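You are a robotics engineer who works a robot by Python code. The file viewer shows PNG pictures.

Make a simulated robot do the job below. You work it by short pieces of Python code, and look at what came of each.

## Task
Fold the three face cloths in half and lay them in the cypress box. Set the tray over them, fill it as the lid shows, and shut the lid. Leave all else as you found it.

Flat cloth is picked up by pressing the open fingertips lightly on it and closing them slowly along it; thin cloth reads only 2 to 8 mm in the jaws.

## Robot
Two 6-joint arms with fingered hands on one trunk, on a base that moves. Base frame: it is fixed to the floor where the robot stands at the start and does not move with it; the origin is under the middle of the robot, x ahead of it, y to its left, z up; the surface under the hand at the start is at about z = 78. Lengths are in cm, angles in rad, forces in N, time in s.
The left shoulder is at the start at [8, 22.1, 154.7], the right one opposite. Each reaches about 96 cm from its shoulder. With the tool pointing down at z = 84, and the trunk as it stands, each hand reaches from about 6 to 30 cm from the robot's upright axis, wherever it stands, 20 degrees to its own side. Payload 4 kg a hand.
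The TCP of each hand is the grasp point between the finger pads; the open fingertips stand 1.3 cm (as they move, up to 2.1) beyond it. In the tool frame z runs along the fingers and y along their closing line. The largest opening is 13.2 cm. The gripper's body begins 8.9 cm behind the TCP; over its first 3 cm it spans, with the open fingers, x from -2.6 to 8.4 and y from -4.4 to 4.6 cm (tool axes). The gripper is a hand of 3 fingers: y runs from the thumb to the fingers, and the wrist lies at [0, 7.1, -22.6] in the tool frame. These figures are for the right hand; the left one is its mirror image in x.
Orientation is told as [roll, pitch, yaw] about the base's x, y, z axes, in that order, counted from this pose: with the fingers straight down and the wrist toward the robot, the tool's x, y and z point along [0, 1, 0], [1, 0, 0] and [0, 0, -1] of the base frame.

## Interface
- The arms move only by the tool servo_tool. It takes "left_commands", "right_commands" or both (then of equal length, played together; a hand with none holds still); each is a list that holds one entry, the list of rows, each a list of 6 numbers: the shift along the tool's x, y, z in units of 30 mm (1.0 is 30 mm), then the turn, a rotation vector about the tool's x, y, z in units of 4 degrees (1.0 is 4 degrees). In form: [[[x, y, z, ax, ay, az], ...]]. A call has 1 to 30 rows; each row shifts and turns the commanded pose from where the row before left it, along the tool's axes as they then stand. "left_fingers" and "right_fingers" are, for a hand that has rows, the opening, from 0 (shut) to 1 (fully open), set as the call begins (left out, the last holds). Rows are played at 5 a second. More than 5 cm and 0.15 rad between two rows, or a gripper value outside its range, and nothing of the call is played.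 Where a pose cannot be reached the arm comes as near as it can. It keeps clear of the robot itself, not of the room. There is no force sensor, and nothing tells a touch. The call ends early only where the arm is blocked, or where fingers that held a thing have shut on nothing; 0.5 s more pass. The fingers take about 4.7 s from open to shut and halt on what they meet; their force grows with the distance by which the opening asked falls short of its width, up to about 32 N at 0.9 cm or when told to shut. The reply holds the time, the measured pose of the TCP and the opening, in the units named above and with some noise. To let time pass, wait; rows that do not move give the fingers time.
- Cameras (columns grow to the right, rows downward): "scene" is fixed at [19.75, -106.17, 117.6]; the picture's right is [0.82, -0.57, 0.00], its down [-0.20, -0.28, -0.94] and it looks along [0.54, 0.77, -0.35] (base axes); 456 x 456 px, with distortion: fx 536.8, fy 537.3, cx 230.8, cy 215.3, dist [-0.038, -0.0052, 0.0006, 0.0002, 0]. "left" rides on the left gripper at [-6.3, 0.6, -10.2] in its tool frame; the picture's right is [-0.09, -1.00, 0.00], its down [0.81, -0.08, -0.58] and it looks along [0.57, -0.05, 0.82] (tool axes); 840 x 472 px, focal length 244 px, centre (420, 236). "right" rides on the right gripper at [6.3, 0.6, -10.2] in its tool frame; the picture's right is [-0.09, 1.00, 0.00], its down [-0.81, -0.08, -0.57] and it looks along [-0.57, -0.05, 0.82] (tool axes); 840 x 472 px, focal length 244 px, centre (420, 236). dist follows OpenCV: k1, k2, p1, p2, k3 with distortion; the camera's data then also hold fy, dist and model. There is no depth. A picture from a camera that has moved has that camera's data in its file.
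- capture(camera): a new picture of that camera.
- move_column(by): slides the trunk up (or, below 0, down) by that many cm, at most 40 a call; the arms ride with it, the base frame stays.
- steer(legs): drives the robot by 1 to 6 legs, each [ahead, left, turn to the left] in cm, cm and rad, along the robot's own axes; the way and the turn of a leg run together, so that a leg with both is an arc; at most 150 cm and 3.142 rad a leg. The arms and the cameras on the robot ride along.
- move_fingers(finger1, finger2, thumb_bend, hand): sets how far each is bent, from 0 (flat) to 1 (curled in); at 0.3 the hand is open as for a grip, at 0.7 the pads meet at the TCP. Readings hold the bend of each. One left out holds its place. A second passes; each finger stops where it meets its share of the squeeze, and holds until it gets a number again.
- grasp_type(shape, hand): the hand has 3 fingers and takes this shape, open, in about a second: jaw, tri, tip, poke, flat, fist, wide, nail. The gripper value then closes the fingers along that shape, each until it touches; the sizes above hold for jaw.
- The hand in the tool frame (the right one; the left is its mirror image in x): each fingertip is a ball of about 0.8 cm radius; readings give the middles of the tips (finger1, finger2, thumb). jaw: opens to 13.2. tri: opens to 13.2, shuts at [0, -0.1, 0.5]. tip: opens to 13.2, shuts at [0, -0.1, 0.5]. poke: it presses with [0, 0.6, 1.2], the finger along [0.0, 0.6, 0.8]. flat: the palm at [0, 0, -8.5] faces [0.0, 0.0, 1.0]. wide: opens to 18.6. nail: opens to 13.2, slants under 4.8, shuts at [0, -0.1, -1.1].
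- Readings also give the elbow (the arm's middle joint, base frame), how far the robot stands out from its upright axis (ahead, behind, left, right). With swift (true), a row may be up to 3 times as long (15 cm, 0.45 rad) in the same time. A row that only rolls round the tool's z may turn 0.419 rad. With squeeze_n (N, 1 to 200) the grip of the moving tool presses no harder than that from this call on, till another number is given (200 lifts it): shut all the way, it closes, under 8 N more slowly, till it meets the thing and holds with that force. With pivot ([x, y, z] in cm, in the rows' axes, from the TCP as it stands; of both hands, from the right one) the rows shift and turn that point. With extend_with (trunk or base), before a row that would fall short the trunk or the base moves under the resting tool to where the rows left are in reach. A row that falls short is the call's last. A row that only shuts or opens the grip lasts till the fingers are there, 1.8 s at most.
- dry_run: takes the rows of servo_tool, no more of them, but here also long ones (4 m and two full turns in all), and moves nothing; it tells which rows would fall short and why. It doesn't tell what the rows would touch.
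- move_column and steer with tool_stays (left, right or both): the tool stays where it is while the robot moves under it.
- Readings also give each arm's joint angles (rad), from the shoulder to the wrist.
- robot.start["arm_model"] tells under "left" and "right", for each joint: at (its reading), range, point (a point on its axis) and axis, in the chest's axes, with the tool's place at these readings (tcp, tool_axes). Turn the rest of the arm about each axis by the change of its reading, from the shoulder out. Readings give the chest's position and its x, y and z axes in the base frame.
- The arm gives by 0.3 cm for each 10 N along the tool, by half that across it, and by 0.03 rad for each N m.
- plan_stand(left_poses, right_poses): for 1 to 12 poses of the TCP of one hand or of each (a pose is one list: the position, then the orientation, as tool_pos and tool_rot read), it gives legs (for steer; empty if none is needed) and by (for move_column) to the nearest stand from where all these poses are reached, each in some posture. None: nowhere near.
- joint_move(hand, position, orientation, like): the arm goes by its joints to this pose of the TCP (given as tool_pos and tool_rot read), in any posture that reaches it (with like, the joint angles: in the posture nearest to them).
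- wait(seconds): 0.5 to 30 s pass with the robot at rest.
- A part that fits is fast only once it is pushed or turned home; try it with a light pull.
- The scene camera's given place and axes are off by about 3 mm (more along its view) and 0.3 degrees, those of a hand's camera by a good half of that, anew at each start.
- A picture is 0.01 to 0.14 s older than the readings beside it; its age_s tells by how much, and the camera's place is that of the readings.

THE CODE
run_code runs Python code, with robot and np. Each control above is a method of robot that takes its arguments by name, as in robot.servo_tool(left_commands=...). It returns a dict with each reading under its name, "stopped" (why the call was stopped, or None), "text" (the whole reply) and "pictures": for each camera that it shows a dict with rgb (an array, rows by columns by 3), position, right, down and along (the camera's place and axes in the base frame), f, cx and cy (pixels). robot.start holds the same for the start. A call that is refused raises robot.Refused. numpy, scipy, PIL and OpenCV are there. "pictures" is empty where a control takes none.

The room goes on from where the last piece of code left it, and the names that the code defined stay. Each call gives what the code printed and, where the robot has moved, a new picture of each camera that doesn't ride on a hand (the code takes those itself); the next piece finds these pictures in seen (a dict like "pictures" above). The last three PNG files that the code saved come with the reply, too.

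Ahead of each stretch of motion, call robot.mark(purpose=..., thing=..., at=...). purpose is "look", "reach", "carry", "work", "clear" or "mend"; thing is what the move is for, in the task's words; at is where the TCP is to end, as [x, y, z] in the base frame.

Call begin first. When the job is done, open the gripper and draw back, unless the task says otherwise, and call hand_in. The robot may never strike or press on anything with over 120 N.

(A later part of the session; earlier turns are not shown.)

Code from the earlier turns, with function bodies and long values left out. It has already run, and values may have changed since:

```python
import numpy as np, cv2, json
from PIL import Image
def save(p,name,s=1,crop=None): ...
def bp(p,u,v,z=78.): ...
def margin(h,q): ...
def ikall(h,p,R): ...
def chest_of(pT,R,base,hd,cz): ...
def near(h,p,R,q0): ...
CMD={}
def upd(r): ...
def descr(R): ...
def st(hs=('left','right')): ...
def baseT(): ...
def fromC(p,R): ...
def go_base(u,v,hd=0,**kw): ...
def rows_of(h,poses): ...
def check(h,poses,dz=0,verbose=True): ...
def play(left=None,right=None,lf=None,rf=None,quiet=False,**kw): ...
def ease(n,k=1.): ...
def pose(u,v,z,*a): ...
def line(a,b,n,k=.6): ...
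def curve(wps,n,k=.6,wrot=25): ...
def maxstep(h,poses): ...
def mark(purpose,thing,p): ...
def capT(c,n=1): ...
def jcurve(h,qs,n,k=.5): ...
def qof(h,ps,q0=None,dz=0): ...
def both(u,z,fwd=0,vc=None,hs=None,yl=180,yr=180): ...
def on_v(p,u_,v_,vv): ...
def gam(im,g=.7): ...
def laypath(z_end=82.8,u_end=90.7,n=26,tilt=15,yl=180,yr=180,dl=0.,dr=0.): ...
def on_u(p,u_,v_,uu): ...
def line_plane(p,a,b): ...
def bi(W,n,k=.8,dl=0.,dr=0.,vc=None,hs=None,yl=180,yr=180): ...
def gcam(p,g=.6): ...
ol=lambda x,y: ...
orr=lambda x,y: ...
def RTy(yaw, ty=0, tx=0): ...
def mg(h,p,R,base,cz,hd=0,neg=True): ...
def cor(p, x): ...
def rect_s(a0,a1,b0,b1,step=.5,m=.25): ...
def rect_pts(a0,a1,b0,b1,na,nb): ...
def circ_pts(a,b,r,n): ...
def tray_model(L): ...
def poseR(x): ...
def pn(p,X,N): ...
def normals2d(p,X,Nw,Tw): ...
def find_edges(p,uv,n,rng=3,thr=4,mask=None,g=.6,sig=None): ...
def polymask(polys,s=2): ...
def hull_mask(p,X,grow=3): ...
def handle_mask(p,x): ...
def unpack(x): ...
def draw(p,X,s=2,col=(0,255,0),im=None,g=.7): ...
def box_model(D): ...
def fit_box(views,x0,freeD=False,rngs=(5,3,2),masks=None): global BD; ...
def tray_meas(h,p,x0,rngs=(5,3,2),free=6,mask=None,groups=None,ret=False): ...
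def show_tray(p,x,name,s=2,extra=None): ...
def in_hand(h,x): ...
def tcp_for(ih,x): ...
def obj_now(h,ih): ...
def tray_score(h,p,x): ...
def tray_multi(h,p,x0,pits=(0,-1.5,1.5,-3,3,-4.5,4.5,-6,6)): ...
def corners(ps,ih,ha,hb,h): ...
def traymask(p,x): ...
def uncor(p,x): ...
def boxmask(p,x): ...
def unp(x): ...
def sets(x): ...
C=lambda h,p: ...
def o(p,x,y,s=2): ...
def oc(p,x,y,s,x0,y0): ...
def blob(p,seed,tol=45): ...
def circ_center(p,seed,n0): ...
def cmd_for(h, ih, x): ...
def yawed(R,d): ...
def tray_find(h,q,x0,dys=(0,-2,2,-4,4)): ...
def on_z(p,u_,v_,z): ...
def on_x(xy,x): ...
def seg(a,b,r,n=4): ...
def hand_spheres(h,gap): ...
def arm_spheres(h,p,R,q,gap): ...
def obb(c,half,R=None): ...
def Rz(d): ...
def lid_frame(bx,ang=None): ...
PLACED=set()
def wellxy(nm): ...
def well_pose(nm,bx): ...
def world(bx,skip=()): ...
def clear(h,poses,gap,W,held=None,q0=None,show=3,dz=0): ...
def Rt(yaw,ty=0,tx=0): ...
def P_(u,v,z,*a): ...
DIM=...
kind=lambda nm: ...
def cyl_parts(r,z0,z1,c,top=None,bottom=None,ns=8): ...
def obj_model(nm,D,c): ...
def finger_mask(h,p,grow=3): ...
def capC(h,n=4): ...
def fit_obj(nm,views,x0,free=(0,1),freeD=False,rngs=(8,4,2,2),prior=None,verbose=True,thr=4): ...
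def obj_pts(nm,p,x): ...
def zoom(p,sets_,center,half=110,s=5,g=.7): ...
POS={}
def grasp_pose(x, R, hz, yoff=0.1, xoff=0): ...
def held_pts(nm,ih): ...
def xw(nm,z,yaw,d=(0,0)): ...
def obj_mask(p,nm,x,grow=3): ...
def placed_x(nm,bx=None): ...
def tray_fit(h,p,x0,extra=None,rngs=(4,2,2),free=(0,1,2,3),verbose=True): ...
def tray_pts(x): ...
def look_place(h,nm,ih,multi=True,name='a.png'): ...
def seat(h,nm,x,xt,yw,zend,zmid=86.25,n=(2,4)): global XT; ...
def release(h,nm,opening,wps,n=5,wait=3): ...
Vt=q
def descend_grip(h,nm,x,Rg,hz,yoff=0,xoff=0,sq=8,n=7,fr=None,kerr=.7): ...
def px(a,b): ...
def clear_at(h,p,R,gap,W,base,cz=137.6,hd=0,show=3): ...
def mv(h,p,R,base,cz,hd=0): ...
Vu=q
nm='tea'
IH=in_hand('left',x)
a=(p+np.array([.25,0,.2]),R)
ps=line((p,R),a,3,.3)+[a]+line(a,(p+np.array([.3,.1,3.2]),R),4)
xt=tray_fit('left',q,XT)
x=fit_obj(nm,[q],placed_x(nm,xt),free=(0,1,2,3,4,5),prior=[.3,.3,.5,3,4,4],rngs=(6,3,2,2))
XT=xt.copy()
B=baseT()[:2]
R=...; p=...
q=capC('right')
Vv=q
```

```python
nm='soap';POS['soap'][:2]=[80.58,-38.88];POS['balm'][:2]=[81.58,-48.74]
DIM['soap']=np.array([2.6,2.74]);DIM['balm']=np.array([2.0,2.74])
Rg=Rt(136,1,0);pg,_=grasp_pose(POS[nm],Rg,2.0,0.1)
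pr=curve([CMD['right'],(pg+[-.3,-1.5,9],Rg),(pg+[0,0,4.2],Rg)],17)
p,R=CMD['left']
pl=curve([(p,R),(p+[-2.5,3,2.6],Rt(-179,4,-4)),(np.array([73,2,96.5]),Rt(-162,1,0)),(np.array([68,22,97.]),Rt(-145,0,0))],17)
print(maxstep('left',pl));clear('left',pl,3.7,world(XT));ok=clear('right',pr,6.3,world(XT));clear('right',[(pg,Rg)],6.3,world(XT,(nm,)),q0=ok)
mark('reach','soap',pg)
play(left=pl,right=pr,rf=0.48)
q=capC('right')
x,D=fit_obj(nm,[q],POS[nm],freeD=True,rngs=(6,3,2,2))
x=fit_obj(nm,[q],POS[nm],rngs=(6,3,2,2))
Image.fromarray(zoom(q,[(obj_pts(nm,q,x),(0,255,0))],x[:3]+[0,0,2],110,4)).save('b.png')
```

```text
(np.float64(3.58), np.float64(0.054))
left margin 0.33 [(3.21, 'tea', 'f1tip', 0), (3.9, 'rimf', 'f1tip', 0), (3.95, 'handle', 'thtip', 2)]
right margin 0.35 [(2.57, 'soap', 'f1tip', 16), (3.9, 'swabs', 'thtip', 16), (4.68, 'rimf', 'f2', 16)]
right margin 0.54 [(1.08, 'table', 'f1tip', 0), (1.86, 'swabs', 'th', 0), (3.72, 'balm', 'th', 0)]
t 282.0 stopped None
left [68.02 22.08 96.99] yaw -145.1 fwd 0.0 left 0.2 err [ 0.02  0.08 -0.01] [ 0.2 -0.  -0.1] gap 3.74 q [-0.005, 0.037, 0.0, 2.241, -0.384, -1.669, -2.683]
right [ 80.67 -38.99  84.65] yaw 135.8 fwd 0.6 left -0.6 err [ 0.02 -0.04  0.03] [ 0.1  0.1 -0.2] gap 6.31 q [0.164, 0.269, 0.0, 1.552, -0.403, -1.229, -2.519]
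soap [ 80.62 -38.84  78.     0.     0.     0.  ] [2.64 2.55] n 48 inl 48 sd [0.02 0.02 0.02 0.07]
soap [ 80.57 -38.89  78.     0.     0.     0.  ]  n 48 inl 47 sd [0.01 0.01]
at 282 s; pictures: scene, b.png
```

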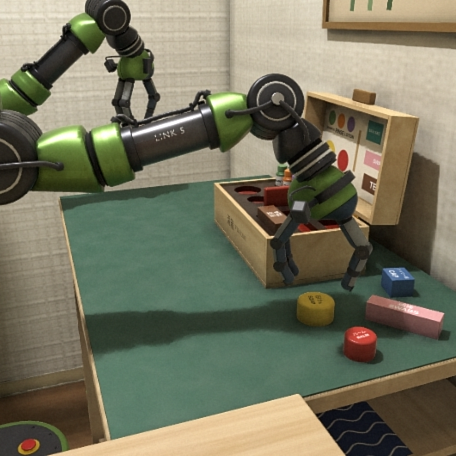

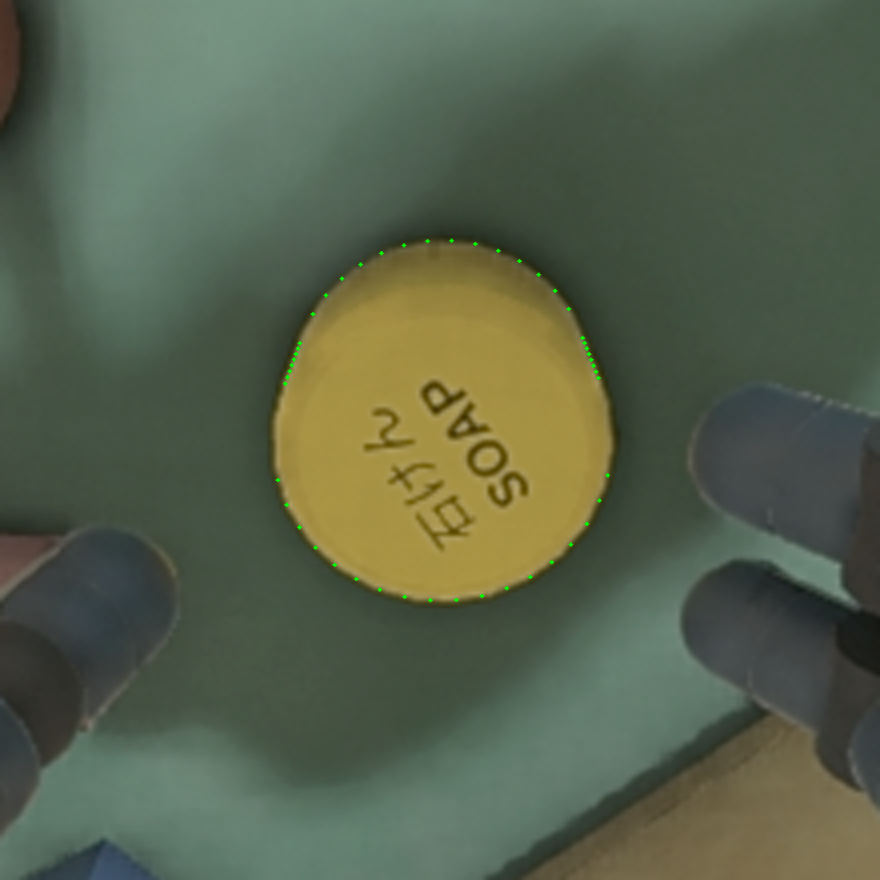

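```python
POS[nm]=x
q,x=descend_grip('right',nm,x,Rg,1.9,yoff=0.05,n=6)
IH=in_hand('right',x);yw=x[3]+(156-135.8)
pe,Re=tcp_for(IH,xw(nm,86.5,yw));print(pe,descr(Re))
p,R=CMD['right']
wps=[(p,R),(p+[-.5,0,4.],R),(np.array([77.5,-35.5,90.8]),Rt(139,1,0)),(np.array([76.8,-22,93.2]),Rt(146,1,0)),(np.array([79.5,-8,93.]),Rt(153,1,0)),(pe+[-.5,-.2,2.2],Re),(pe,Re)]
ps=curve(wps,24)
print(maxstep('right',ps));check('right',ps)
ok=clear('right',ps[2:],4.8,world(XT,(nm,)),held=held_pts(nm,IH),show=7)
```

```text
t 283.7 stopped None
right [ 80.62 -38.9   80.37] yaw 135.8 fwd 0.6 left -0.6 err [ 0.03 -0.02  0.05] [ 0.1  0.1 -0.2] gap 6.31 q [0.162, 0.258, 0.0, 1.442, -0.424, -1.119, -2.464]
t 285.6 stopped None
right [ 80.61 -38.91  80.34] yaw 135.8 fwd 0.6 left -0.6 err [ 0.02 -0.02  0.02] [ 0.1  0.1 -0.2] gap 4.54 q [0.162, 0.258, 0.0, 1.442, -0.426, -1.117, -2.464]
soap [ 80.54 -38.85  78.03   0.    -0.1   -0.02]  n 40 inl 39 sd [0.02 0.02 0.02 0.77 1.78]
[84.69982429 -2.57573705 88.8050009 ] yaw 156.0 fwd 0.7 left -0.2
(np.float64(2.96), np.float64(0.024))
right n 24 min margin 0.41 max step 0.09 end q [-0.48  0.53  0.    1.27 -0.56 -1.34 -2.24]
right margin 0.41 [(0.47, 'tray', 'HELD', 21), (0.91, 'rinse', 'th', 21), (1.29, 'shampoo', 'th', 21), (1.36, 'riml', 'HELD', 21), (1.55, 'rimf', 'f1tip', 21), (2.93, 'handle', 'thtip', 14), (3.06, 'tea', 'HELD', 8)]
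at 286 s; pictures: scene, b.png
```

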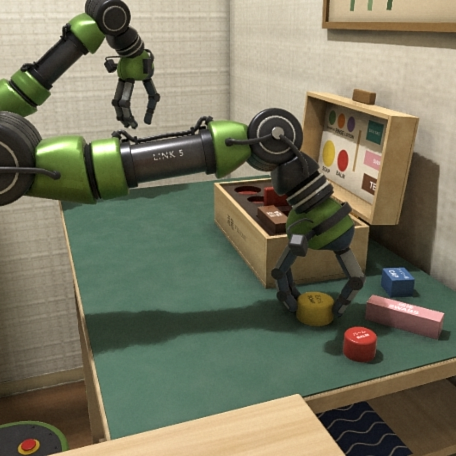

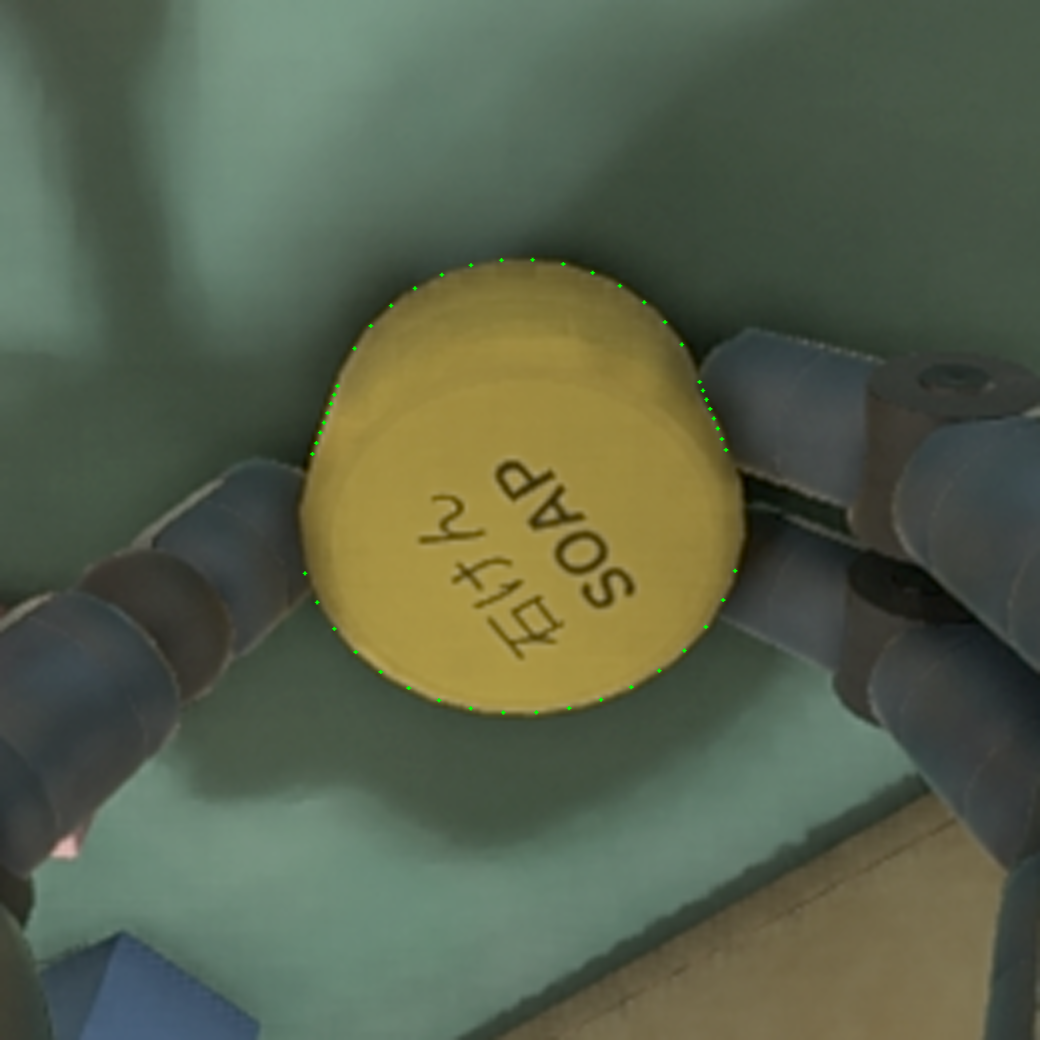

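```python
mark('carry','soap',tcp_for(IH,xw(nm,85.2,yw))[0])
play(right=ps)
q,x,xt=look_place('right',nm,IH,multi=False)
```

```text
t 291.7 stopped None
right [84.71 -2.65 88.75] yaw 155.9 fwd 0.7 left -0.0 err [ 0.01 -0.08 -0.06] [ 0.2 -0.1 -0.1] gap 4.49 q [-0.487, 0.518, 0.0, 1.293, -0.55, -1.353, -2.241]
soap [84.65 -2.64 86.44 20.11  0.47  0.76]  n 40 inl 35 sd [0.02 0.02 0.02 0.8  1.88]
tray [ 86.9  -13.78  86.08 -93.25] n 34 inl 29
predicted [84.62 -2.61 86.45 20.11  0.19 -0.14] | off well [ 0.12 -0.04] height 0.36 dyaw 23.36
at 292 s; pictures: scene, a.png
```

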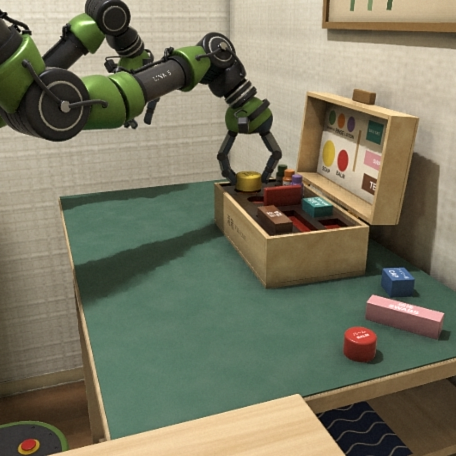

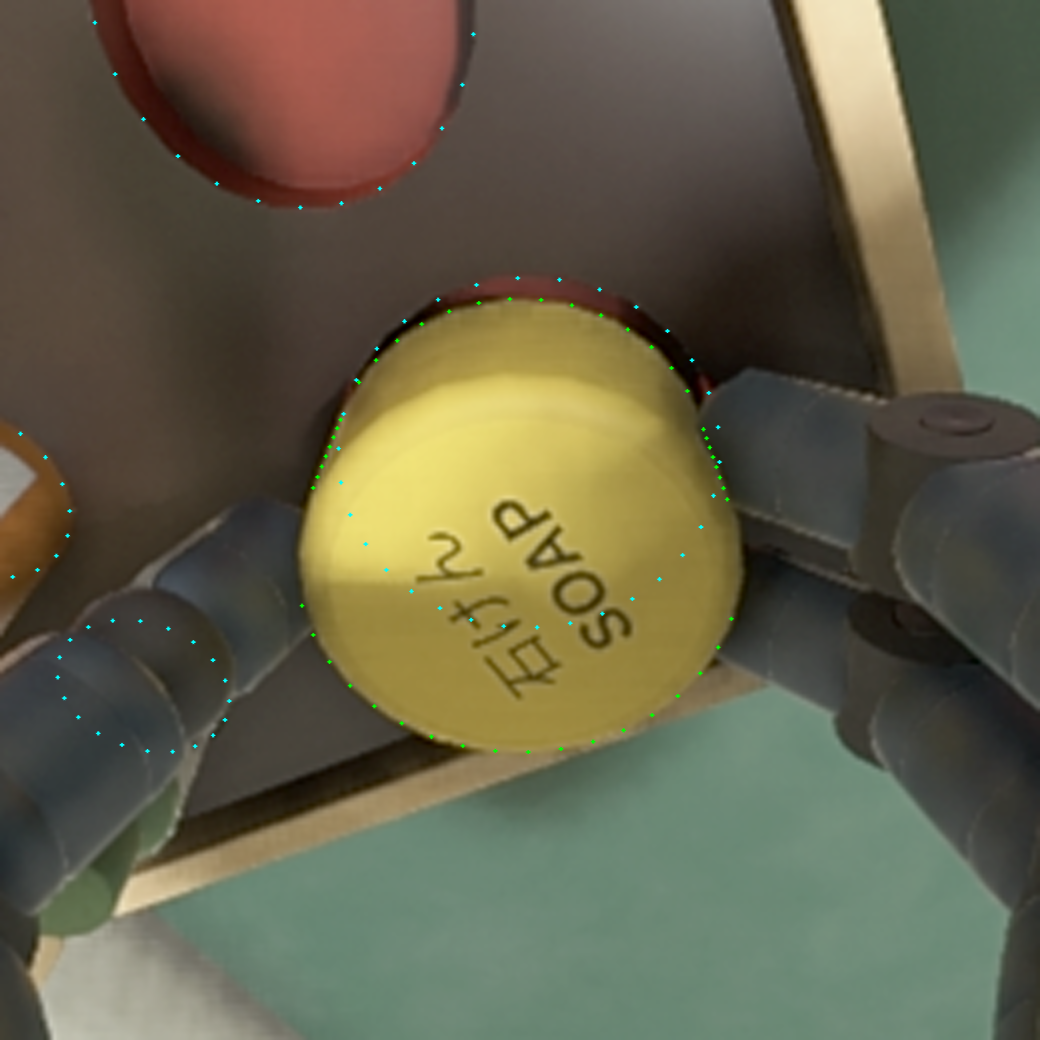

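```python
XT=xt.copy();XT[2]=86.04;p,R=CMD['right']
a=(p+np.array([-.11,.03,-.15]),R);b=(p+np.array([-.11,.03,-1.15]),R)
ps=line((p,R),a,2,.3)+line(a,b,4)
clear('right',ps,4.6,world(XT,(nm,)),show=4);clear('right',ps[-1:],5.5,world(XT,(nm,)),show=4)
play(right=ps)
q,x,xt=look_place('right',nm,IH,multi=False)
```

```text
right margin 0.66 [(0.32, 'tray', 'f1tip', 5), (0.75, 'rinse', 'th', 5), (0.76, 'riml', 'f2tip', 5), (0.84, 'rimf', 'f1tip', 5)]
right margin 0.69 [(0.31, 'tray', 'f1tip', 0), (0.55, 'rinse', 'th', 0), (0.59, 'rimf', 'f1tip', 0), (0.61, 'riml', 'f2tip', 0)]
t 293.2 stopped None
right [84.58 -2.63 87.66] yaw 155.9 fwd 0.7 left -0.0 err [-0.01 -0.09  0.  ] [ 0.2 -0.1 -0.1] gap 4.49 q [-0.489, 0.511, 0.0, 1.272, -0.555, -1.332, -2.225]
soap [84.48 -2.59 85.36 20.11  0.2   6.53]  n 40 inl 27 sd [0.02 0.02 0.03 0.85 1.19]
tray [ 86.89 -13.75  86.11 -93.25] n 26 inl 24
predicted [84.49 -2.59 85.36 20.11  0.19 -0.14] | off well [-0.04 -0.02] height -0.75 dyaw 23.37
at 293 s; pictures: scene, a.png
```

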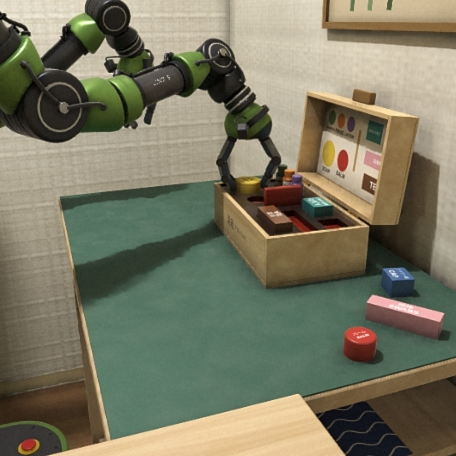

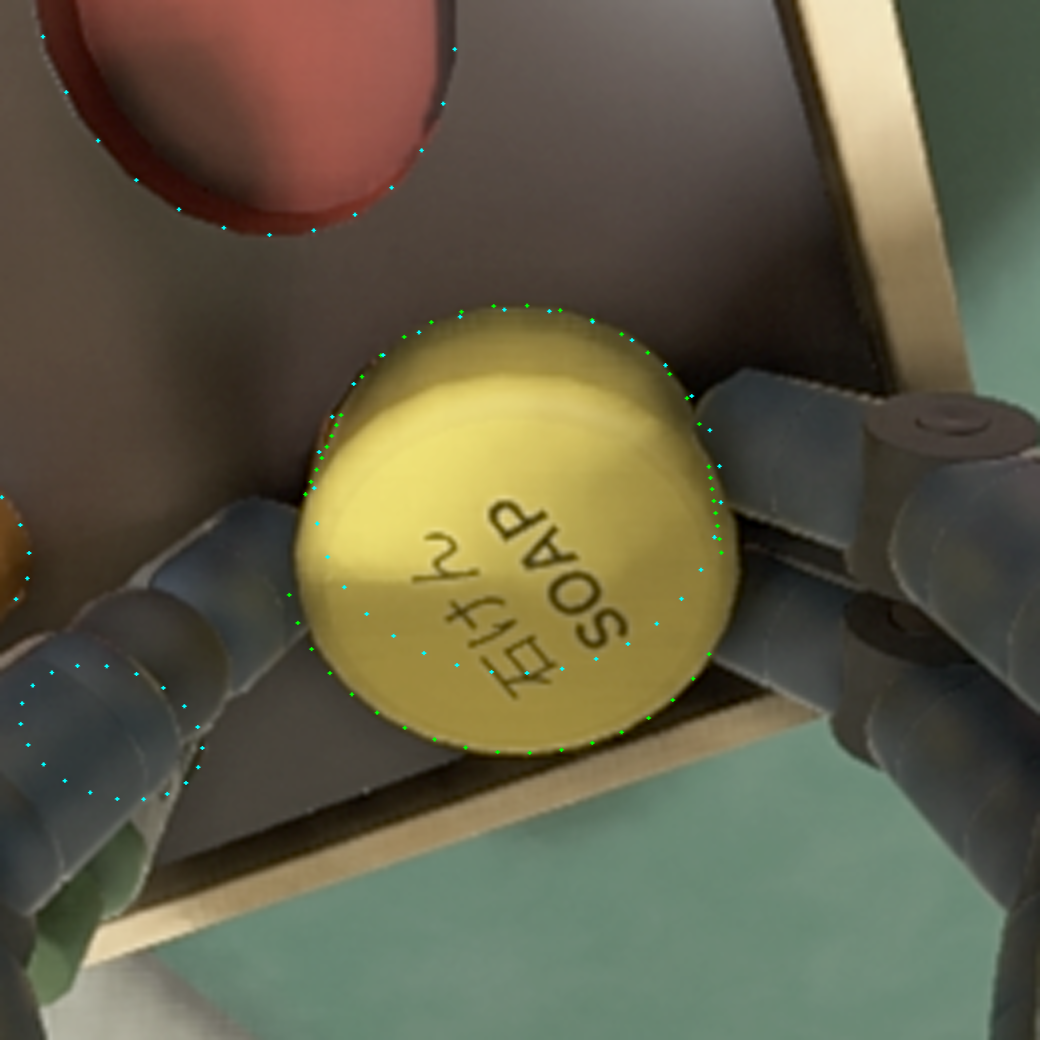

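```python
PLACED.add('soap');nm='balm';p,R=CMD['right']
Rg=Rt(130,2,0);pg,_=grasp_pose(POS[nm],Rg,1.9,0.08)
up=[(p+[-.1,0,2.],R),(p+[-1.2,-.6,4.4],R)]
release('right','soap',0.415,up,5)
q=capC('right');xt=tray_fit('right',q,XT)
x=fit_obj('soap',[q],placed_x('soap',xt),free=(0,1,2),prior=[.3,.3,.5,3,4,4],rngs=(5,3,2,2))
Image.fromarray(zoom(q,[(obj_pts('soap',q,x),(0,255,0))],x[:3]+[0,0,2],120,3)).save('a.png')
wps=[CMD['right'],(np.array([79,-12,93.3]),Rt(151,1,0)),(np.array([78,-32,92.5]),Rt(140,2,0)),(pg+[-.5,1.5,6.2],Rt(131,2,0)),(pg+[0,0,4.0],Rg)]
ps=curve(wps,19);print(maxstep('right',ps))
ok=clear('right',ps,5.4,world(XT));clear('right',[(pg,Rg)],5,world(XT,(nm,)),q0=ok)
mark('reach','balm',pg)
play(right=ps,rf=0.37)
q=capC('right')
x=fit_obj(nm,[q],POS[nm],rngs=(6,3,2,2))
Image.fromarray(zoom(q,[(obj_pts(nm,q,x),(0,255,0))],x[:3]+[0,0,2],110,3)).save('b.png')
```

```text
t 296.0 stopped None
right [83.41 -3.24 92.03] yaw 155.9 fwd 0.7 left -0.0 err [ 0.02 -0.09 -0.03] [ 0.2 -0.1 -0.1] gap 5.42 q [-0.489, 0.496, 0.0, 1.428, -0.541, -1.449, -2.299]
tray [ 86.91 -13.75  86.07 -93.25] n 26 inl 25
soap [84.58 -2.58 84.71 -3.25  0.    0.  ]  n 50 inl 34 sd [0.02 0.02 0.04]
(np.float64(3.44), np.float64(0.033))
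right margin 0.40 [(2.21, 'balm', 'f1tip', 18), (2.62, 'handle', 'thtip', 4), (3.34, 'soap', 'thtip', 0)]
right margin 0.50 [(0.94, 'table', 'f1tip', 0), (6.56, 'swabs', 'f2tip', 0), (10.89, 'sidetable', 'f1tip', 0)]
t 301.0 stopped None
right [ 81.56 -48.89  84.26] yaw 130.0 fwd 1.0 left -1.6 err [-0.06 -0.1  -0.06] [-0.1  0.2 -0. ] gap 4.82 q [0.333, 0.363, 0.0, 1.401, -0.387, -1.134, -2.559]
balm [ 81.58 -48.71  78.     0.     0.     0.  ]  n 48 inl 40 sd [0.01 0.01]
at 301 s; pictures: scene, a.png, b.png
```

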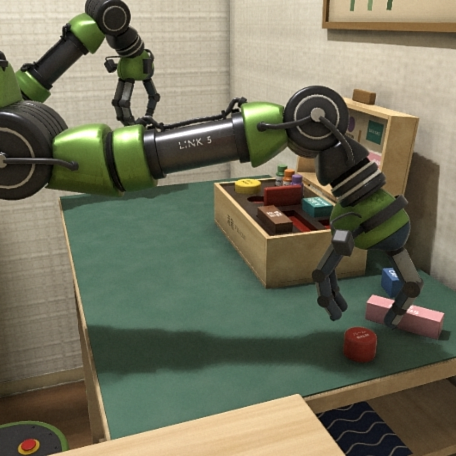

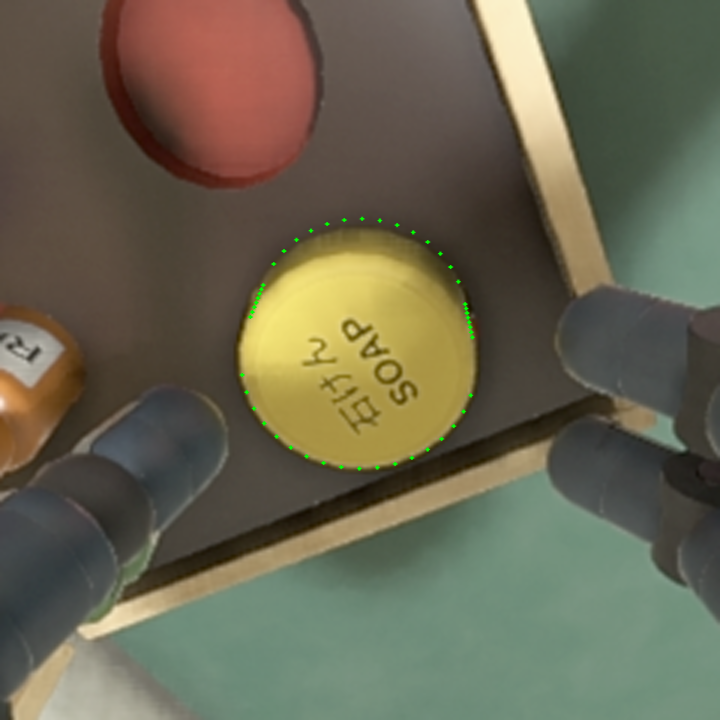

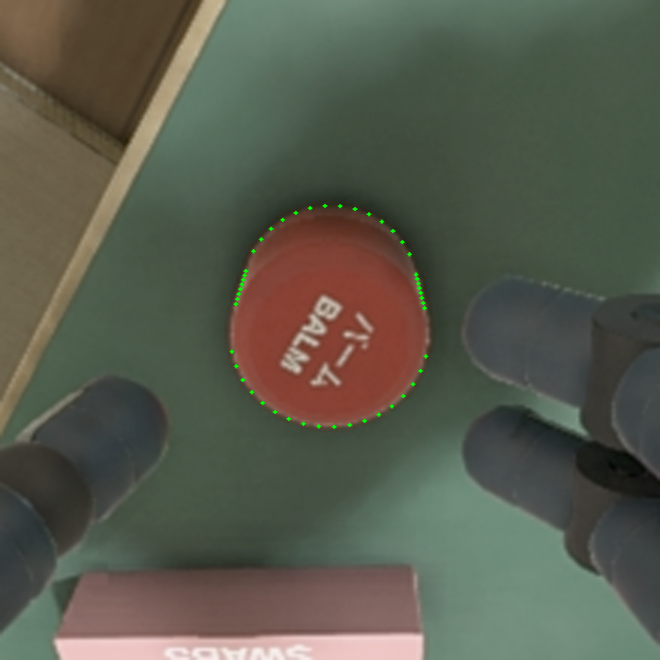

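```python
XT[:2]=xt[:2];POS[nm]=x
q,x=descend_grip('right',nm,x,Rg,1.95,yoff=0.08,n=6)
IH=in_hand('right',x);yw=x[3]+(160-130)
pe,Re=tcp_for(IH,xw(nm,86.5,yw));pe=pe+[0,.07,0];print(pe,descr(Re))
p,R=CMD['right']
wps=[(p,R),(p+[-.3,.6,3.6],R),(np.array([78.5,-39,90.8]),Rt(138,2,0)),(np.array([77.2,-24,93.4]),Rt(148,2,0)),(np.array([80,-12,93.4]),Rt(157,2,0)),(pe+[-.5,.0,2.4],Re),(pe,Re)]
ps=curve(wps,23)
print(maxstep('right',ps))
ok=clear('right',ps[2:],3.5,world(XT,(nm,)),held=held_pts(nm,IH),show=7)
```

```text
t 302.7 stopped None
right [ 81.6  -48.82  80.38] yaw 130.0 fwd 1.0 left -1.6 err [-0.06 -0.13  0.01] [-0.1  0.2 -0. ] gap 4.82 q [0.332, 0.36, 0.0, 1.292, -0.41, -1.033, -2.506]
t 304.9 stopped None
right [ 81.59 -48.81  80.38] yaw 130.0 fwd 1.0 left -1.6 err [-0.08 -0.12  0.01] [-0.1  0.2 -0. ] gap 3.31 q [0.332, 0.36, 0.0, 1.292, -0.41, -1.033, -2.508]
balm [ 81.63 -48.85  78.09   0.    -1.74  -0.42]  n 35 inl 34 sd [0.03 0.02 0.03 1.38 1.94]
[84.18325427 -8.82991656 88.79360312] yaw 160.0 fwd 0.5 left 0.4
(np.float64(2.96), np.float64(0.035))
right margin 0.37 [(0.47, 'tray', 'HELD', 20), (1.35, 'soap', 'f2tip', 20), (1.37, 'lotion', 'th', 20), (1.88, 'handle', 'HELD', 16), (1.95, 'rimf', 'f1tip', 20), (2.89, 'rinse', 'th', 20), (3.44, 'tea', 'HELD', 13)]
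at 305 s; pictures: scene, b.png
```

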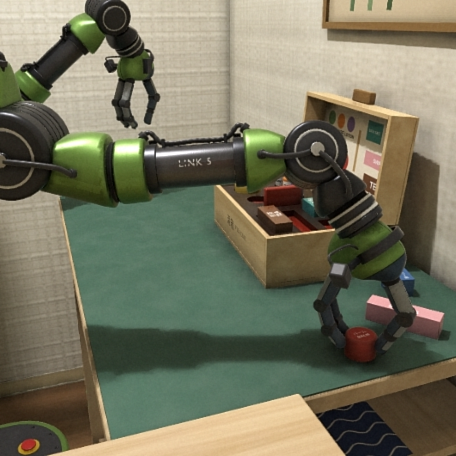

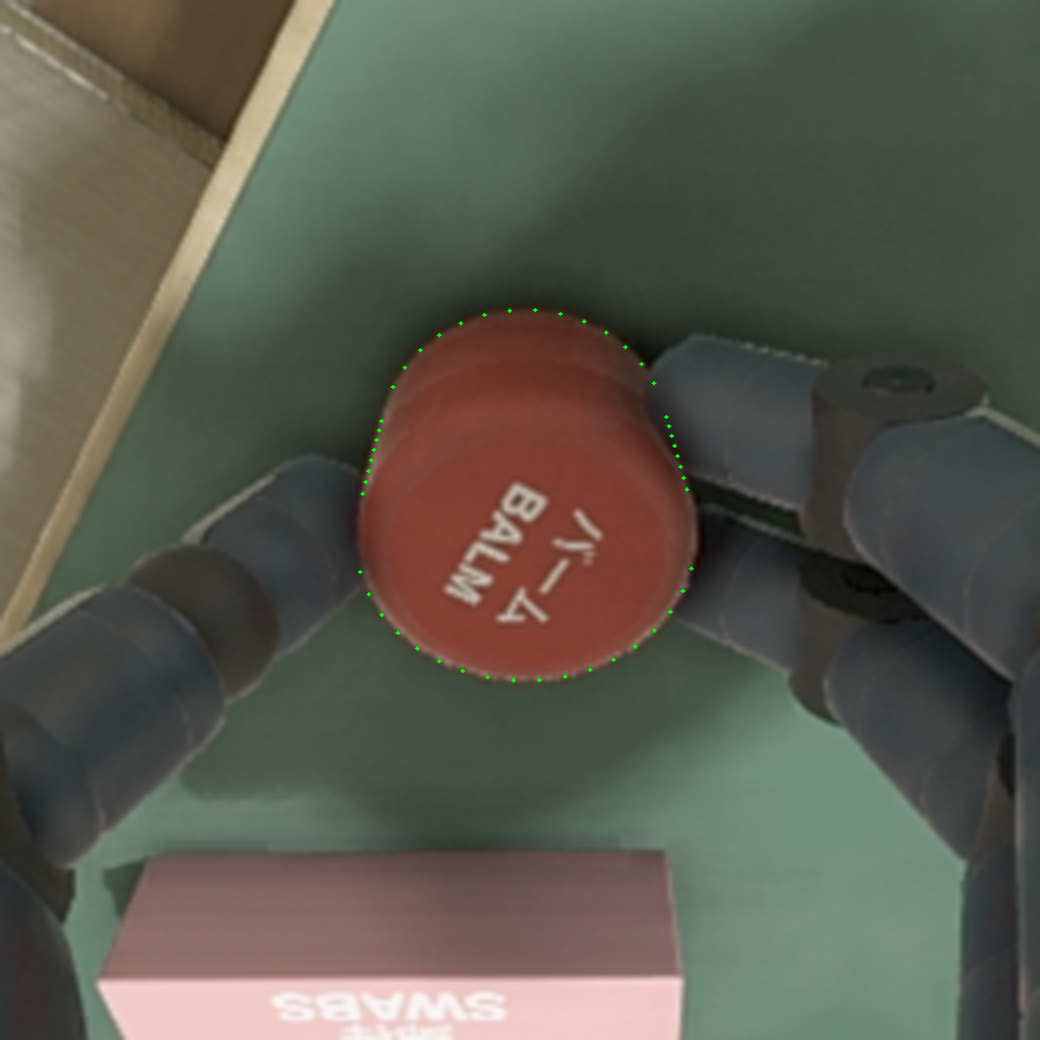

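```python
x0=x.copy();x0[4:]=0;x=fit_obj(nm,[q],x0,free=(0,1,2),prior=[.5,.5,.06,3,4,4],rngs=(3,2))
IH=in_hand('right',x);pe,Re=tcp_for(IH,xw(nm,86.5,yw));pe=pe+[0,.07,0];print(pe,descr(Re))
wps[-2:]=[(pe+[-.5,.0,2.4],Re),(pe,Re)];ps=curve(wps,23)
mark('carry','balm',tcp_for(IH,xw(nm,85.2,yw))[0])
play(right=ps)
q,x,xt=look_place('right',nm,IH,multi=False)
```

```text
balm [ 81.6  -48.82  78.11   0.     0.     0.  ]  n 35 inl 32 sd [0.01 0.01 0.02]
[84.16703402 -8.7868614  88.76829217] yaw 160.0 fwd 1.7 left -0.9
t 310.7 stopped None
right [84.2  -8.9  88.71] yaw 159.9 fwd 1.8 left -0.6 err [ 0.03 -0.11 -0.06] [ 0.2 -0.1 -0.1] gap 3.31 q [-0.387, 0.412, 0.0, 1.457, -0.482, -1.311, -2.416]
balm [84.23 -8.89 86.48 29.92 -0.82 -2.13]  n 34 inl 32 sd [0.02 0.02 0.04 1.31 1.73]
tray [ 86.91 -13.73  86.03 -93.09] n 18 inl 18
predicted [84.22 -8.89 86.44 29.92  0.15 -0.18] | off well [ 0.05 -0.05] height 0.44 dyaw 33.01
at 311 s; pictures: scene, a.png
```

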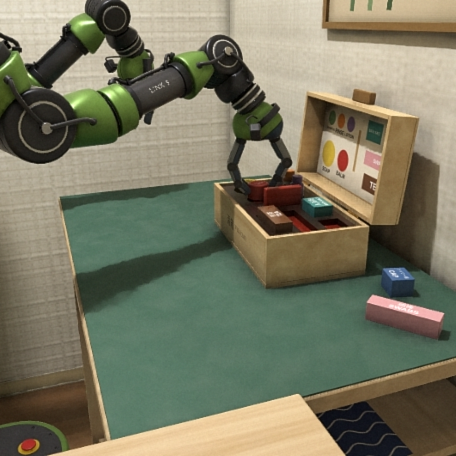

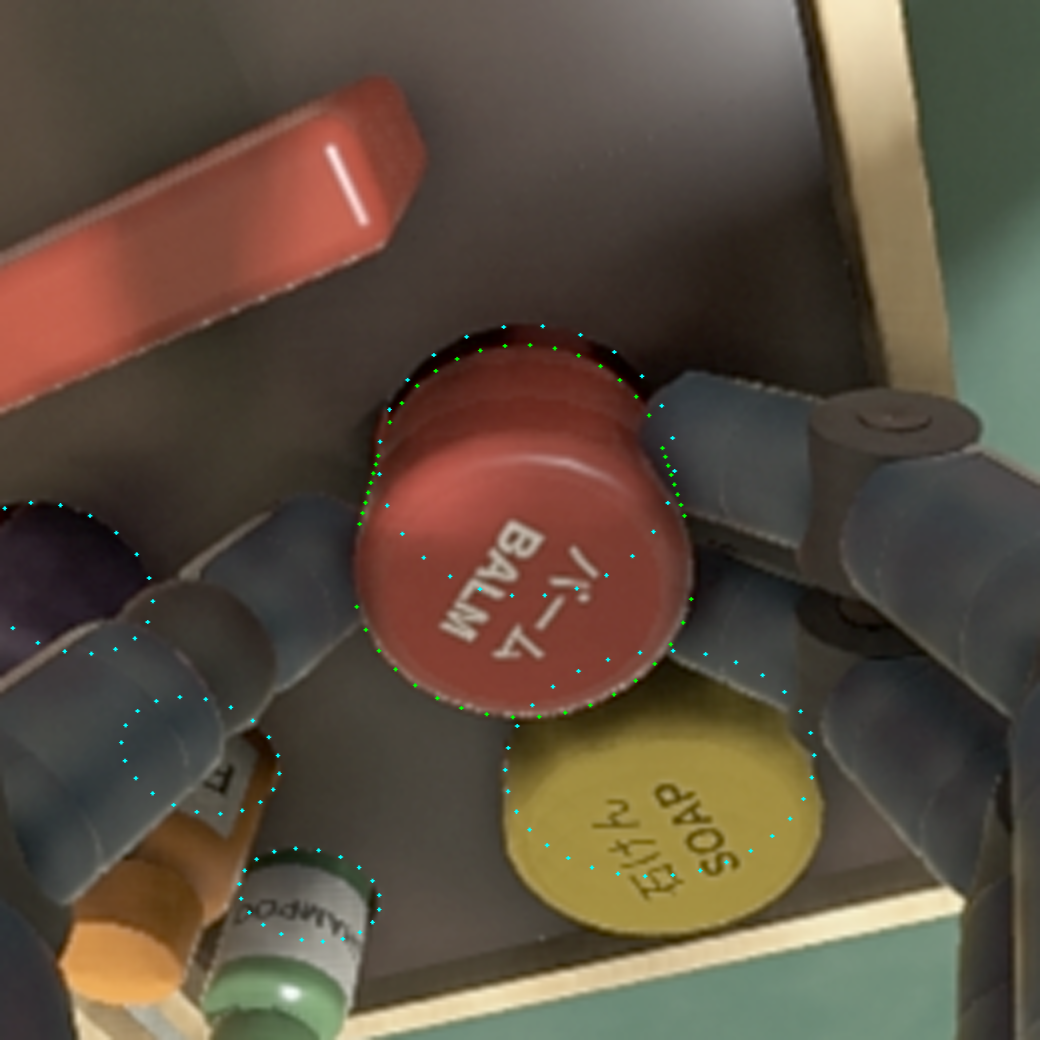

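```python
p,R=CMD['right']
a=(p+np.array([-.04,.05,-.15]),R);b=(p+np.array([-.04,.05,-1.15]),R)
ps=line((p,R),a,1,.3)+line(a,b,4)
clear('right',ps,3.4,world(XT,(nm,)),show=4);clear('right',ps[-1:],4.3,world(XT,(nm,)),show=4)
play(right=ps)
q,x,xt=look_place('right',nm,IH,multi=False)
```

```text
right margin 0.59 [(0.23, 'tray', 'f2tip', 4), (1.06, 'soap', 'f2tip', 3), (1.07, 'rimf', 'f1', 4), (1.2, 'lotion', 'th', 4)]
right margin 0.60 [(0.22, 'tray', 'f2tip', 0), (0.78, 'rimf', 'f1tip', 0), (0.86, 'lotion', 'th', 0), (1.06, 'soap', 'f2tip', 0)]
t 312.1 stopped None
right [84.11 -8.88 87.59] yaw 159.9 fwd 1.8 left -0.6 err [-0.01 -0.14 -0.03] [ 0.2 -0.1 -0.1] gap 3.31 q [-0.389, 0.403, 0.0, 1.435, -0.487, -1.285, -2.402]
balm [84.29 -8.73 85.29 29.92  0.21 -7.66]  n 35 inl 28 sd [0.02 0.02 0.05 1.16 1.39]
tray [ 86.93 -13.73  86.06 -93.48] n 13 inl 11
predicted [84.14 -8.88 85.32 29.92  0.15 -0.18] | off well [0.06 0.11] height -0.77 dyaw 33.4
at 312 s; pictures: scene, a.png
```

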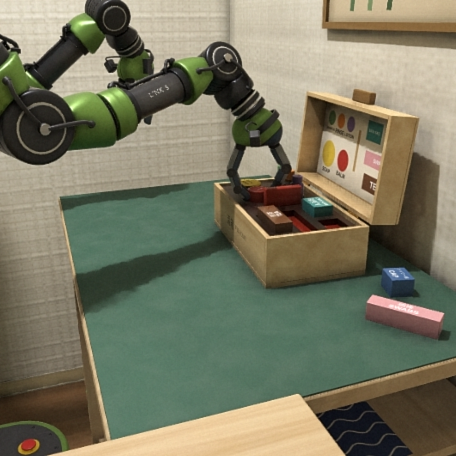

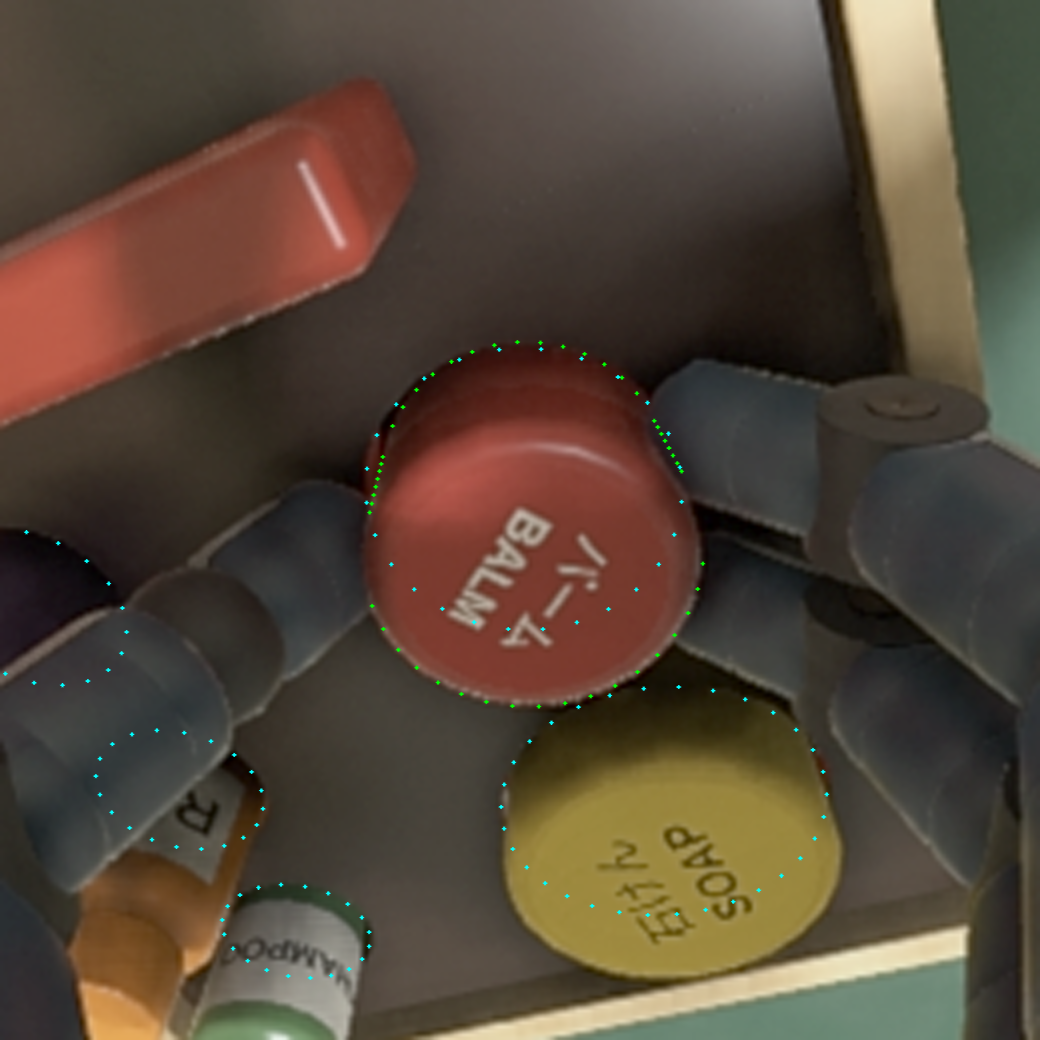

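```python
PLACED.add('balm');p,R=CMD['right']
up=[(p+[-.1,0,2.4],R),(p+[-1.,0,6.6],R)]
release('right','balm',0.325,up,6)
q=capC('right');Vw=q;xt=tray_fit('right',q,XT)
x=fit_obj('balm',[q],placed_x('balm',xt),free=(0,1,2),prior=[.3,.3,.5,3,4,4],rngs=(5,3,2,2))
Image.fromarray(zoom(q,[(obj_pts('balm',q,x),(0,255,0))],x[:3]+[0,0,2],120,3)).save('a.png')
for bv in (-16,-18,-20,-22):
    o_=[]
    for k,y0,y1,ty,tx in (('cap',165.3,XT[3]+270,5,6),('swabs',127.8,XT[3]+180,0,10)):
        R=Rt(y0,ty,tx);o_.append(mv('right',grasp_pose(POS[k],R,2.1,0)[0],R,(20.4,bv),137.6));o_.append(mv('right',grasp_pose(POS[k],R,8,0)[0],R,(20.4,bv),137.6))
        R=Rt(y1,ty,tx);o_.append(mv('right',grasp_pose(placed_x(k),R,2.6,0)[0],R,(20.4,bv),137.6));o_.append(mv('right',grasp_pose(placed_x(k),R,7,0)[0],R,(20.4,bv),137.6))
    print(bv,o_)
```

```text
t 315.1 stopped None
right [83.11 -8.87 94.18] yaw 159.9 fwd 1.8 left -0.6 err [-0.02 -0.14 -0.04] [ 0.2 -0.1 -0.1] gap 4.32 q [-0.396, 0.424, 0.0, 1.602, -0.473, -1.454, -2.482]
tray [ 86.94 -13.74  86.04 -93.41] n 18 inl 18
balm [84.15 -8.79 84.78 -3.41  0.    0.  ]  n 51 inl 37 sd [0.02 0.02 0.06]
-16 [0.28, 0.24, 0.18, 0.16, 0.91, 0.82, 0.16, 0.07]
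-18 [0.34, 0.28, 0.22, 0.2, 0.94, 0.82, 0.15, 0.06]
-20 [0.39, 0.32, 0.26, 0.24, 0.95, 0.8, 0.15, 0.06]
-22 [0.44, 0.37, 0.31, 0.28, 0.94, 0.78, 0.16, 0.06]
at 315 s; pictures: scene, a.png
```

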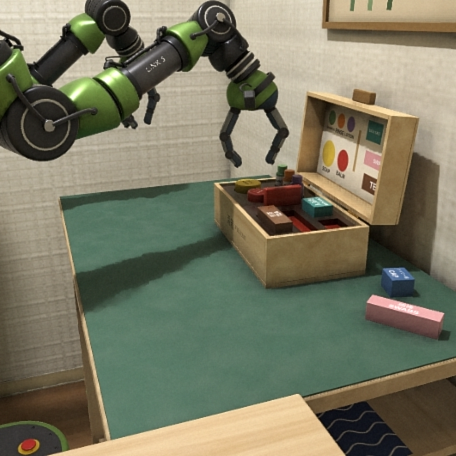

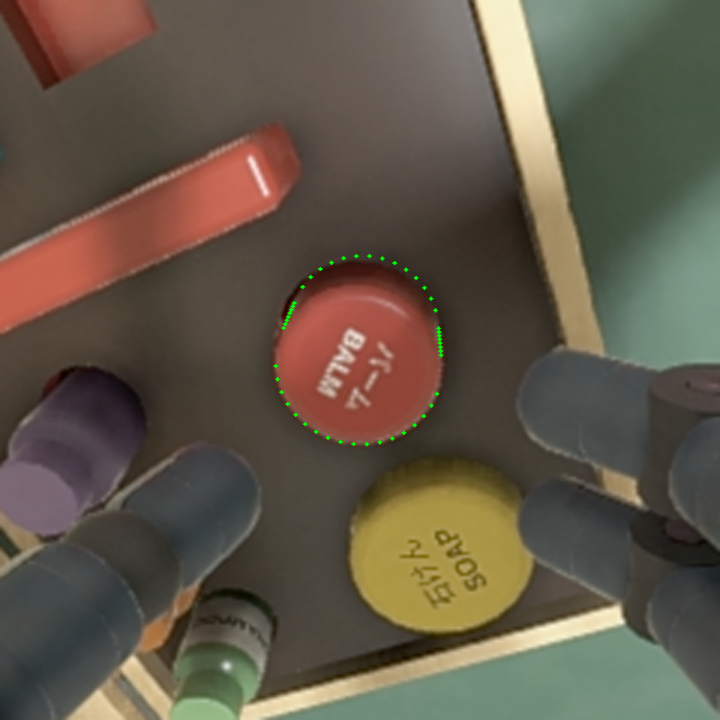

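```python
TAB=np.array([-19.3,0,2.7])
def lid_pose(ang,ty,tab=None,bx=None,tx=0):
    H,Rl=lid_frame(XT if bx is None else bx,ang);R=Rt((XT if bx is None else bx)[3]+270,ty,tx)
    return H+Rl@(TAB if tab is None else tab)-R@[0,-.05,.45],R
for bv in (-15,-18,-21):
    q1=None;out=[]
    for a in np.linspace(97,0,11):
        ty=8+(97-a)/97*67;p,R=lid_pose(a,ty)
        ch=chest_of(p,R,(20.4,bv),0,137.6)
        if q1 is None:
            q1=[x for x in ikall('right',*ch) if x[1][3]>0 and abs(x[1][0])<1.87 and abs(x[1][4])<1.6][0][1].copy()
            if q1[6]>1:q1[6]-=2*np.pi
        else: q1=near('right',*ch,q1)
        out.append(round(margin('right',q1),2))
        if bv==-18: print(round(a),p.round(1),q1.round(2))
    print(bv,out)
S=capT('scene',4);print(np.round(bp(S,325,27,0),1) if 0 else '')
d=bp(S,323,27,100.)-S['position'];print('frame corner',(S['position']+d*(106-S['position'][0])/d[0]).round(1))
```

```text
-15 [np.float64(0.29), np.float64(0.29), np.float64(0.31), np.float64(0.36), np.float64(0.45), np.float64(0.6), np.float64(0.69), np.float64(0.74), np.float64(0.83), np.float64(0.84), np.float64(0.62)]
97 [100.8 -14.5 106. ] [-0.4   1.    0.    0.86 -0.38 -1.11 -2.65]
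87 [ 97.5 -14.3 106.5] [-0.44  0.82  0.    1.2  -0.44 -1.17 -2.66]
78 [ 94.1 -14.2 106.5] [-0.48  0.67  0.    1.44 -0.52 -1.16 -2.64]
68 [ 90.8 -14.  106. ] [-0.54  0.53  0.    1.61 -0.62 -1.11 -2.59]
58 [ 87.7 -13.8 104.9] [-0.59  0.39  0.    1.73 -0.75 -1.03 -2.5 ]
48 [ 84.8 -13.6 103.2] [-0.65  0.27  0.    1.8  -0.93 -0.94 -2.35]
39 [ 82.1 -13.5 101.2] [-0.71  0.15  0.    1.81 -1.16 -0.86 -2.13]
29 [ 79.9 -13.4  98.7] [-0.77  0.07  0.    1.77 -1.45 -0.83 -1.85]
19 [ 78.1 -13.3  95.8] [-0.81  0.01  0.    1.67 -1.75 -0.87 -1.54]
10 [ 76.9 -13.2  92.7] [-0.85 -0.    0.    1.52 -2.01 -0.97 -1.26]
0 [ 76.1 -13.1  89.5] [-0.86  0.03  0.    1.3  -2.22 -1.13 -1.03]
-18 [np.float64(0.35), np.float64(0.34), np.float64(0.37), np.float64(0.42), np.float64(0.51), np.float64(0.65), np.float64(0.76), np.float64(0.8), np.float64(0.9), np.float64(0.85), np.float64(0.65)]
-21 [np.float64(0.41), np.float64(0.4), np.float64(0.42), np.float64(0.47), np.float64(0.56), np.float64(0.71), np.float64(0.82), np.float64(0.87), np.float64(0.96), np.float64(0.86), np.float64(0.67)]

frame corner [106.    9.3 116. ]
at 315 s; pictures: none, as the robot has not moved
```

```python
nm='cap'
mark('reach','shower cap',[96.3,-36.2,80.6])
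go_base(20.4,-18)
st()
for ty,tx in ((4,0),(5,6),(6,3),(3,4)):
    R=Rt(POS[nm][3]+180,ty,tx);p,_=grasp_pose(POS[nm],R,2.25,0)
    print(ty,tx,clear_at('right',p,R,5,world(XT,(nm,)),baseT()[:2],show=4))
    R=Rt(XT[3]+270,ty,tx);p,_=grasp_pose(placed_x(nm)+[0,0,.4,0,0,0],R,2.25,0)
    print('  place',clear_at('right',p,R,4.2,world(XT,(nm,)),baseT()[:2],show=5))
```

```text
base [ 20.06 -17.92  -0.06] None
t 317.2 stopped None
left [67.89  7.95 96.91] yaw -145.0 fwd 0.0 left 0.0 err [0. 0. 0.] [0. 0. 0.] gap 3.74 q [-0.007, 0.035, 0.0, 2.243, -0.386, -1.667, -2.681]
right [ 83.06 -22.98  94.24] yaw 160.0 fwd 1.7 left -0.8 err [0. 0. 0.] [0. 0. 0.] gap 4.32 q [-0.398, 0.426, 0.0, 1.6, -0.475, -1.457, -2.484]
4 0  0.41/6 [(1.03, 'lidr', 'sidebox'), (1.17, 'table', 'f1tip'), (2.93, 'lidpanel', 'sidebox'), (2.94, 'rimr', 'f2')]
  place  0.24/6 [(0.2, 'rimb', 'thtip'), (0.29, 'lidback', 'thtip'), (0.4, 'tray', 'f1tip'), (1.64, 'rimr', 'f1tip'), (2.02, 'salt', 'f2tip')]
5 6  0.34/6 [(0.99, 'table', 'f1tip'), (2.28, 'lidr', 'sidebox'), (3.43, 'rimr', 'f2'), (3.43, 'tray', 'f2')]
  place  0.22/6 [(0.22, 'tray', 'f1tip'), (0.25, 'rimb', 'thtip'), (0.33, 'lidback', 'thtip'), (1.61, 'rimr', 'f1tip'), (1.96, 'lidr', 'th')]
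6 3  0.39/6 [(0.99, 'table', 'f1tip'), (1.58, 'lidr', 'sidebox'), (3.17, 'rimr', 'f2'), (3.17, 'tray', 'f2')]
  place  0.24/6 [(0.23, 'tray', 'f1tip'), (0.3, 'rimb', 'thtip'), (0.37, 'lidback', 'thtip'), (1.6, 'rimr', 'f1tip'), (2.02, 'salt', 'f2tip')]
3 4  0.35/6 [(1.14, 'table', 'f1tip'), (1.93, 'lidr', 'sidebox'), (3.3, 'rimr', 'f2'), (3.3, 'tray', 'f2')]
  place  0.22/6 [(0.15, 'rimb', 'thtip'), (0.24, 'lidback', 'thtip'), (0.36, 'tray', 'f1tip'), (1.63, 'rimr', 'f1tip'), (2.02, 'salt', 'f2tip')]
at 317 s; pictures: scene
```

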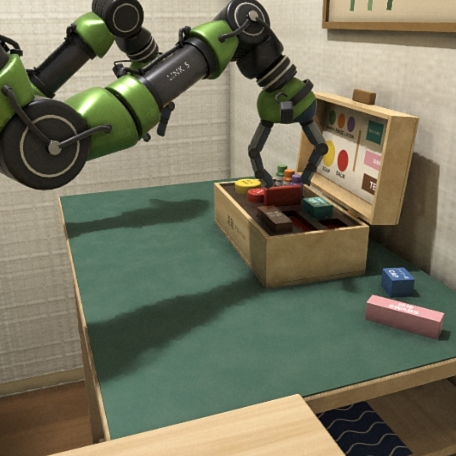

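```python
Rg=Rt(POS[nm][3]+180,5,4.5);pg,_=grasp_pose(POS[nm],Rg,2.3,-0.05)
wps=[CMD['right'],(np.array([86.5,-33,92.5]),Rt(160,4,3)),(np.array([92.5,-37.4,88.3]),Rt(163,5,4.5)),(pg+[-.3,-.5,4.2],Rg)]
ps=curve(wps,14);print(maxstep('right',ps))
ok=clear('right',ps,5,world(XT),show=4);clear('right',line(ps[-1],(pg,Rg),4),5,world(XT,(nm,)),q0=ok)
play(right=ps,rf=0.375)
q=capC('right');save(q,'a.png',1.5)
x=fit_obj(nm,[q],POS[nm],free=(0,1,3),rngs=(8,4,2,2))
Image.fromarray(zoom(q,[(obj_pts(nm,q,x),(0,255,0))],x[:3]+[0,0,2],110,3)).save('b.png')
```

```text
(np.float64(2.39), np.float64(0.016))
right margin 0.28 [(2.48, 'lidr', 'sidebox', 13), (2.7, 'cap', 'f1tip', 13), (3.89, 'rimr', 'f2', 13), (3.89, 'tray', 'f2', 13)]
right margin 0.30 [(1.06, 'table', 'f1tip', 3), (1.94, 'lidr', 'sidebox', 3), (3.3, 'rimr', 'f2', 3)]
t 320.7 stopped None
right [ 95.92 -36.83  84.95] yaw 165.2 fwd 5.9 left 2.9 err [-0.02 -0.07  0.04] [-0.2  0.1 -0.1] gap 4.87 q [-0.07, 0.597, 0.0, 1.033, -0.227, -0.867, -2.714]
cap [ 96.35 -36.22  78.   -14.42   0.     0.  ]  n 59 inl 59 sd [0.01 0.01 0.25]
at 321 s; pictures: scene, a.png, b.png
```

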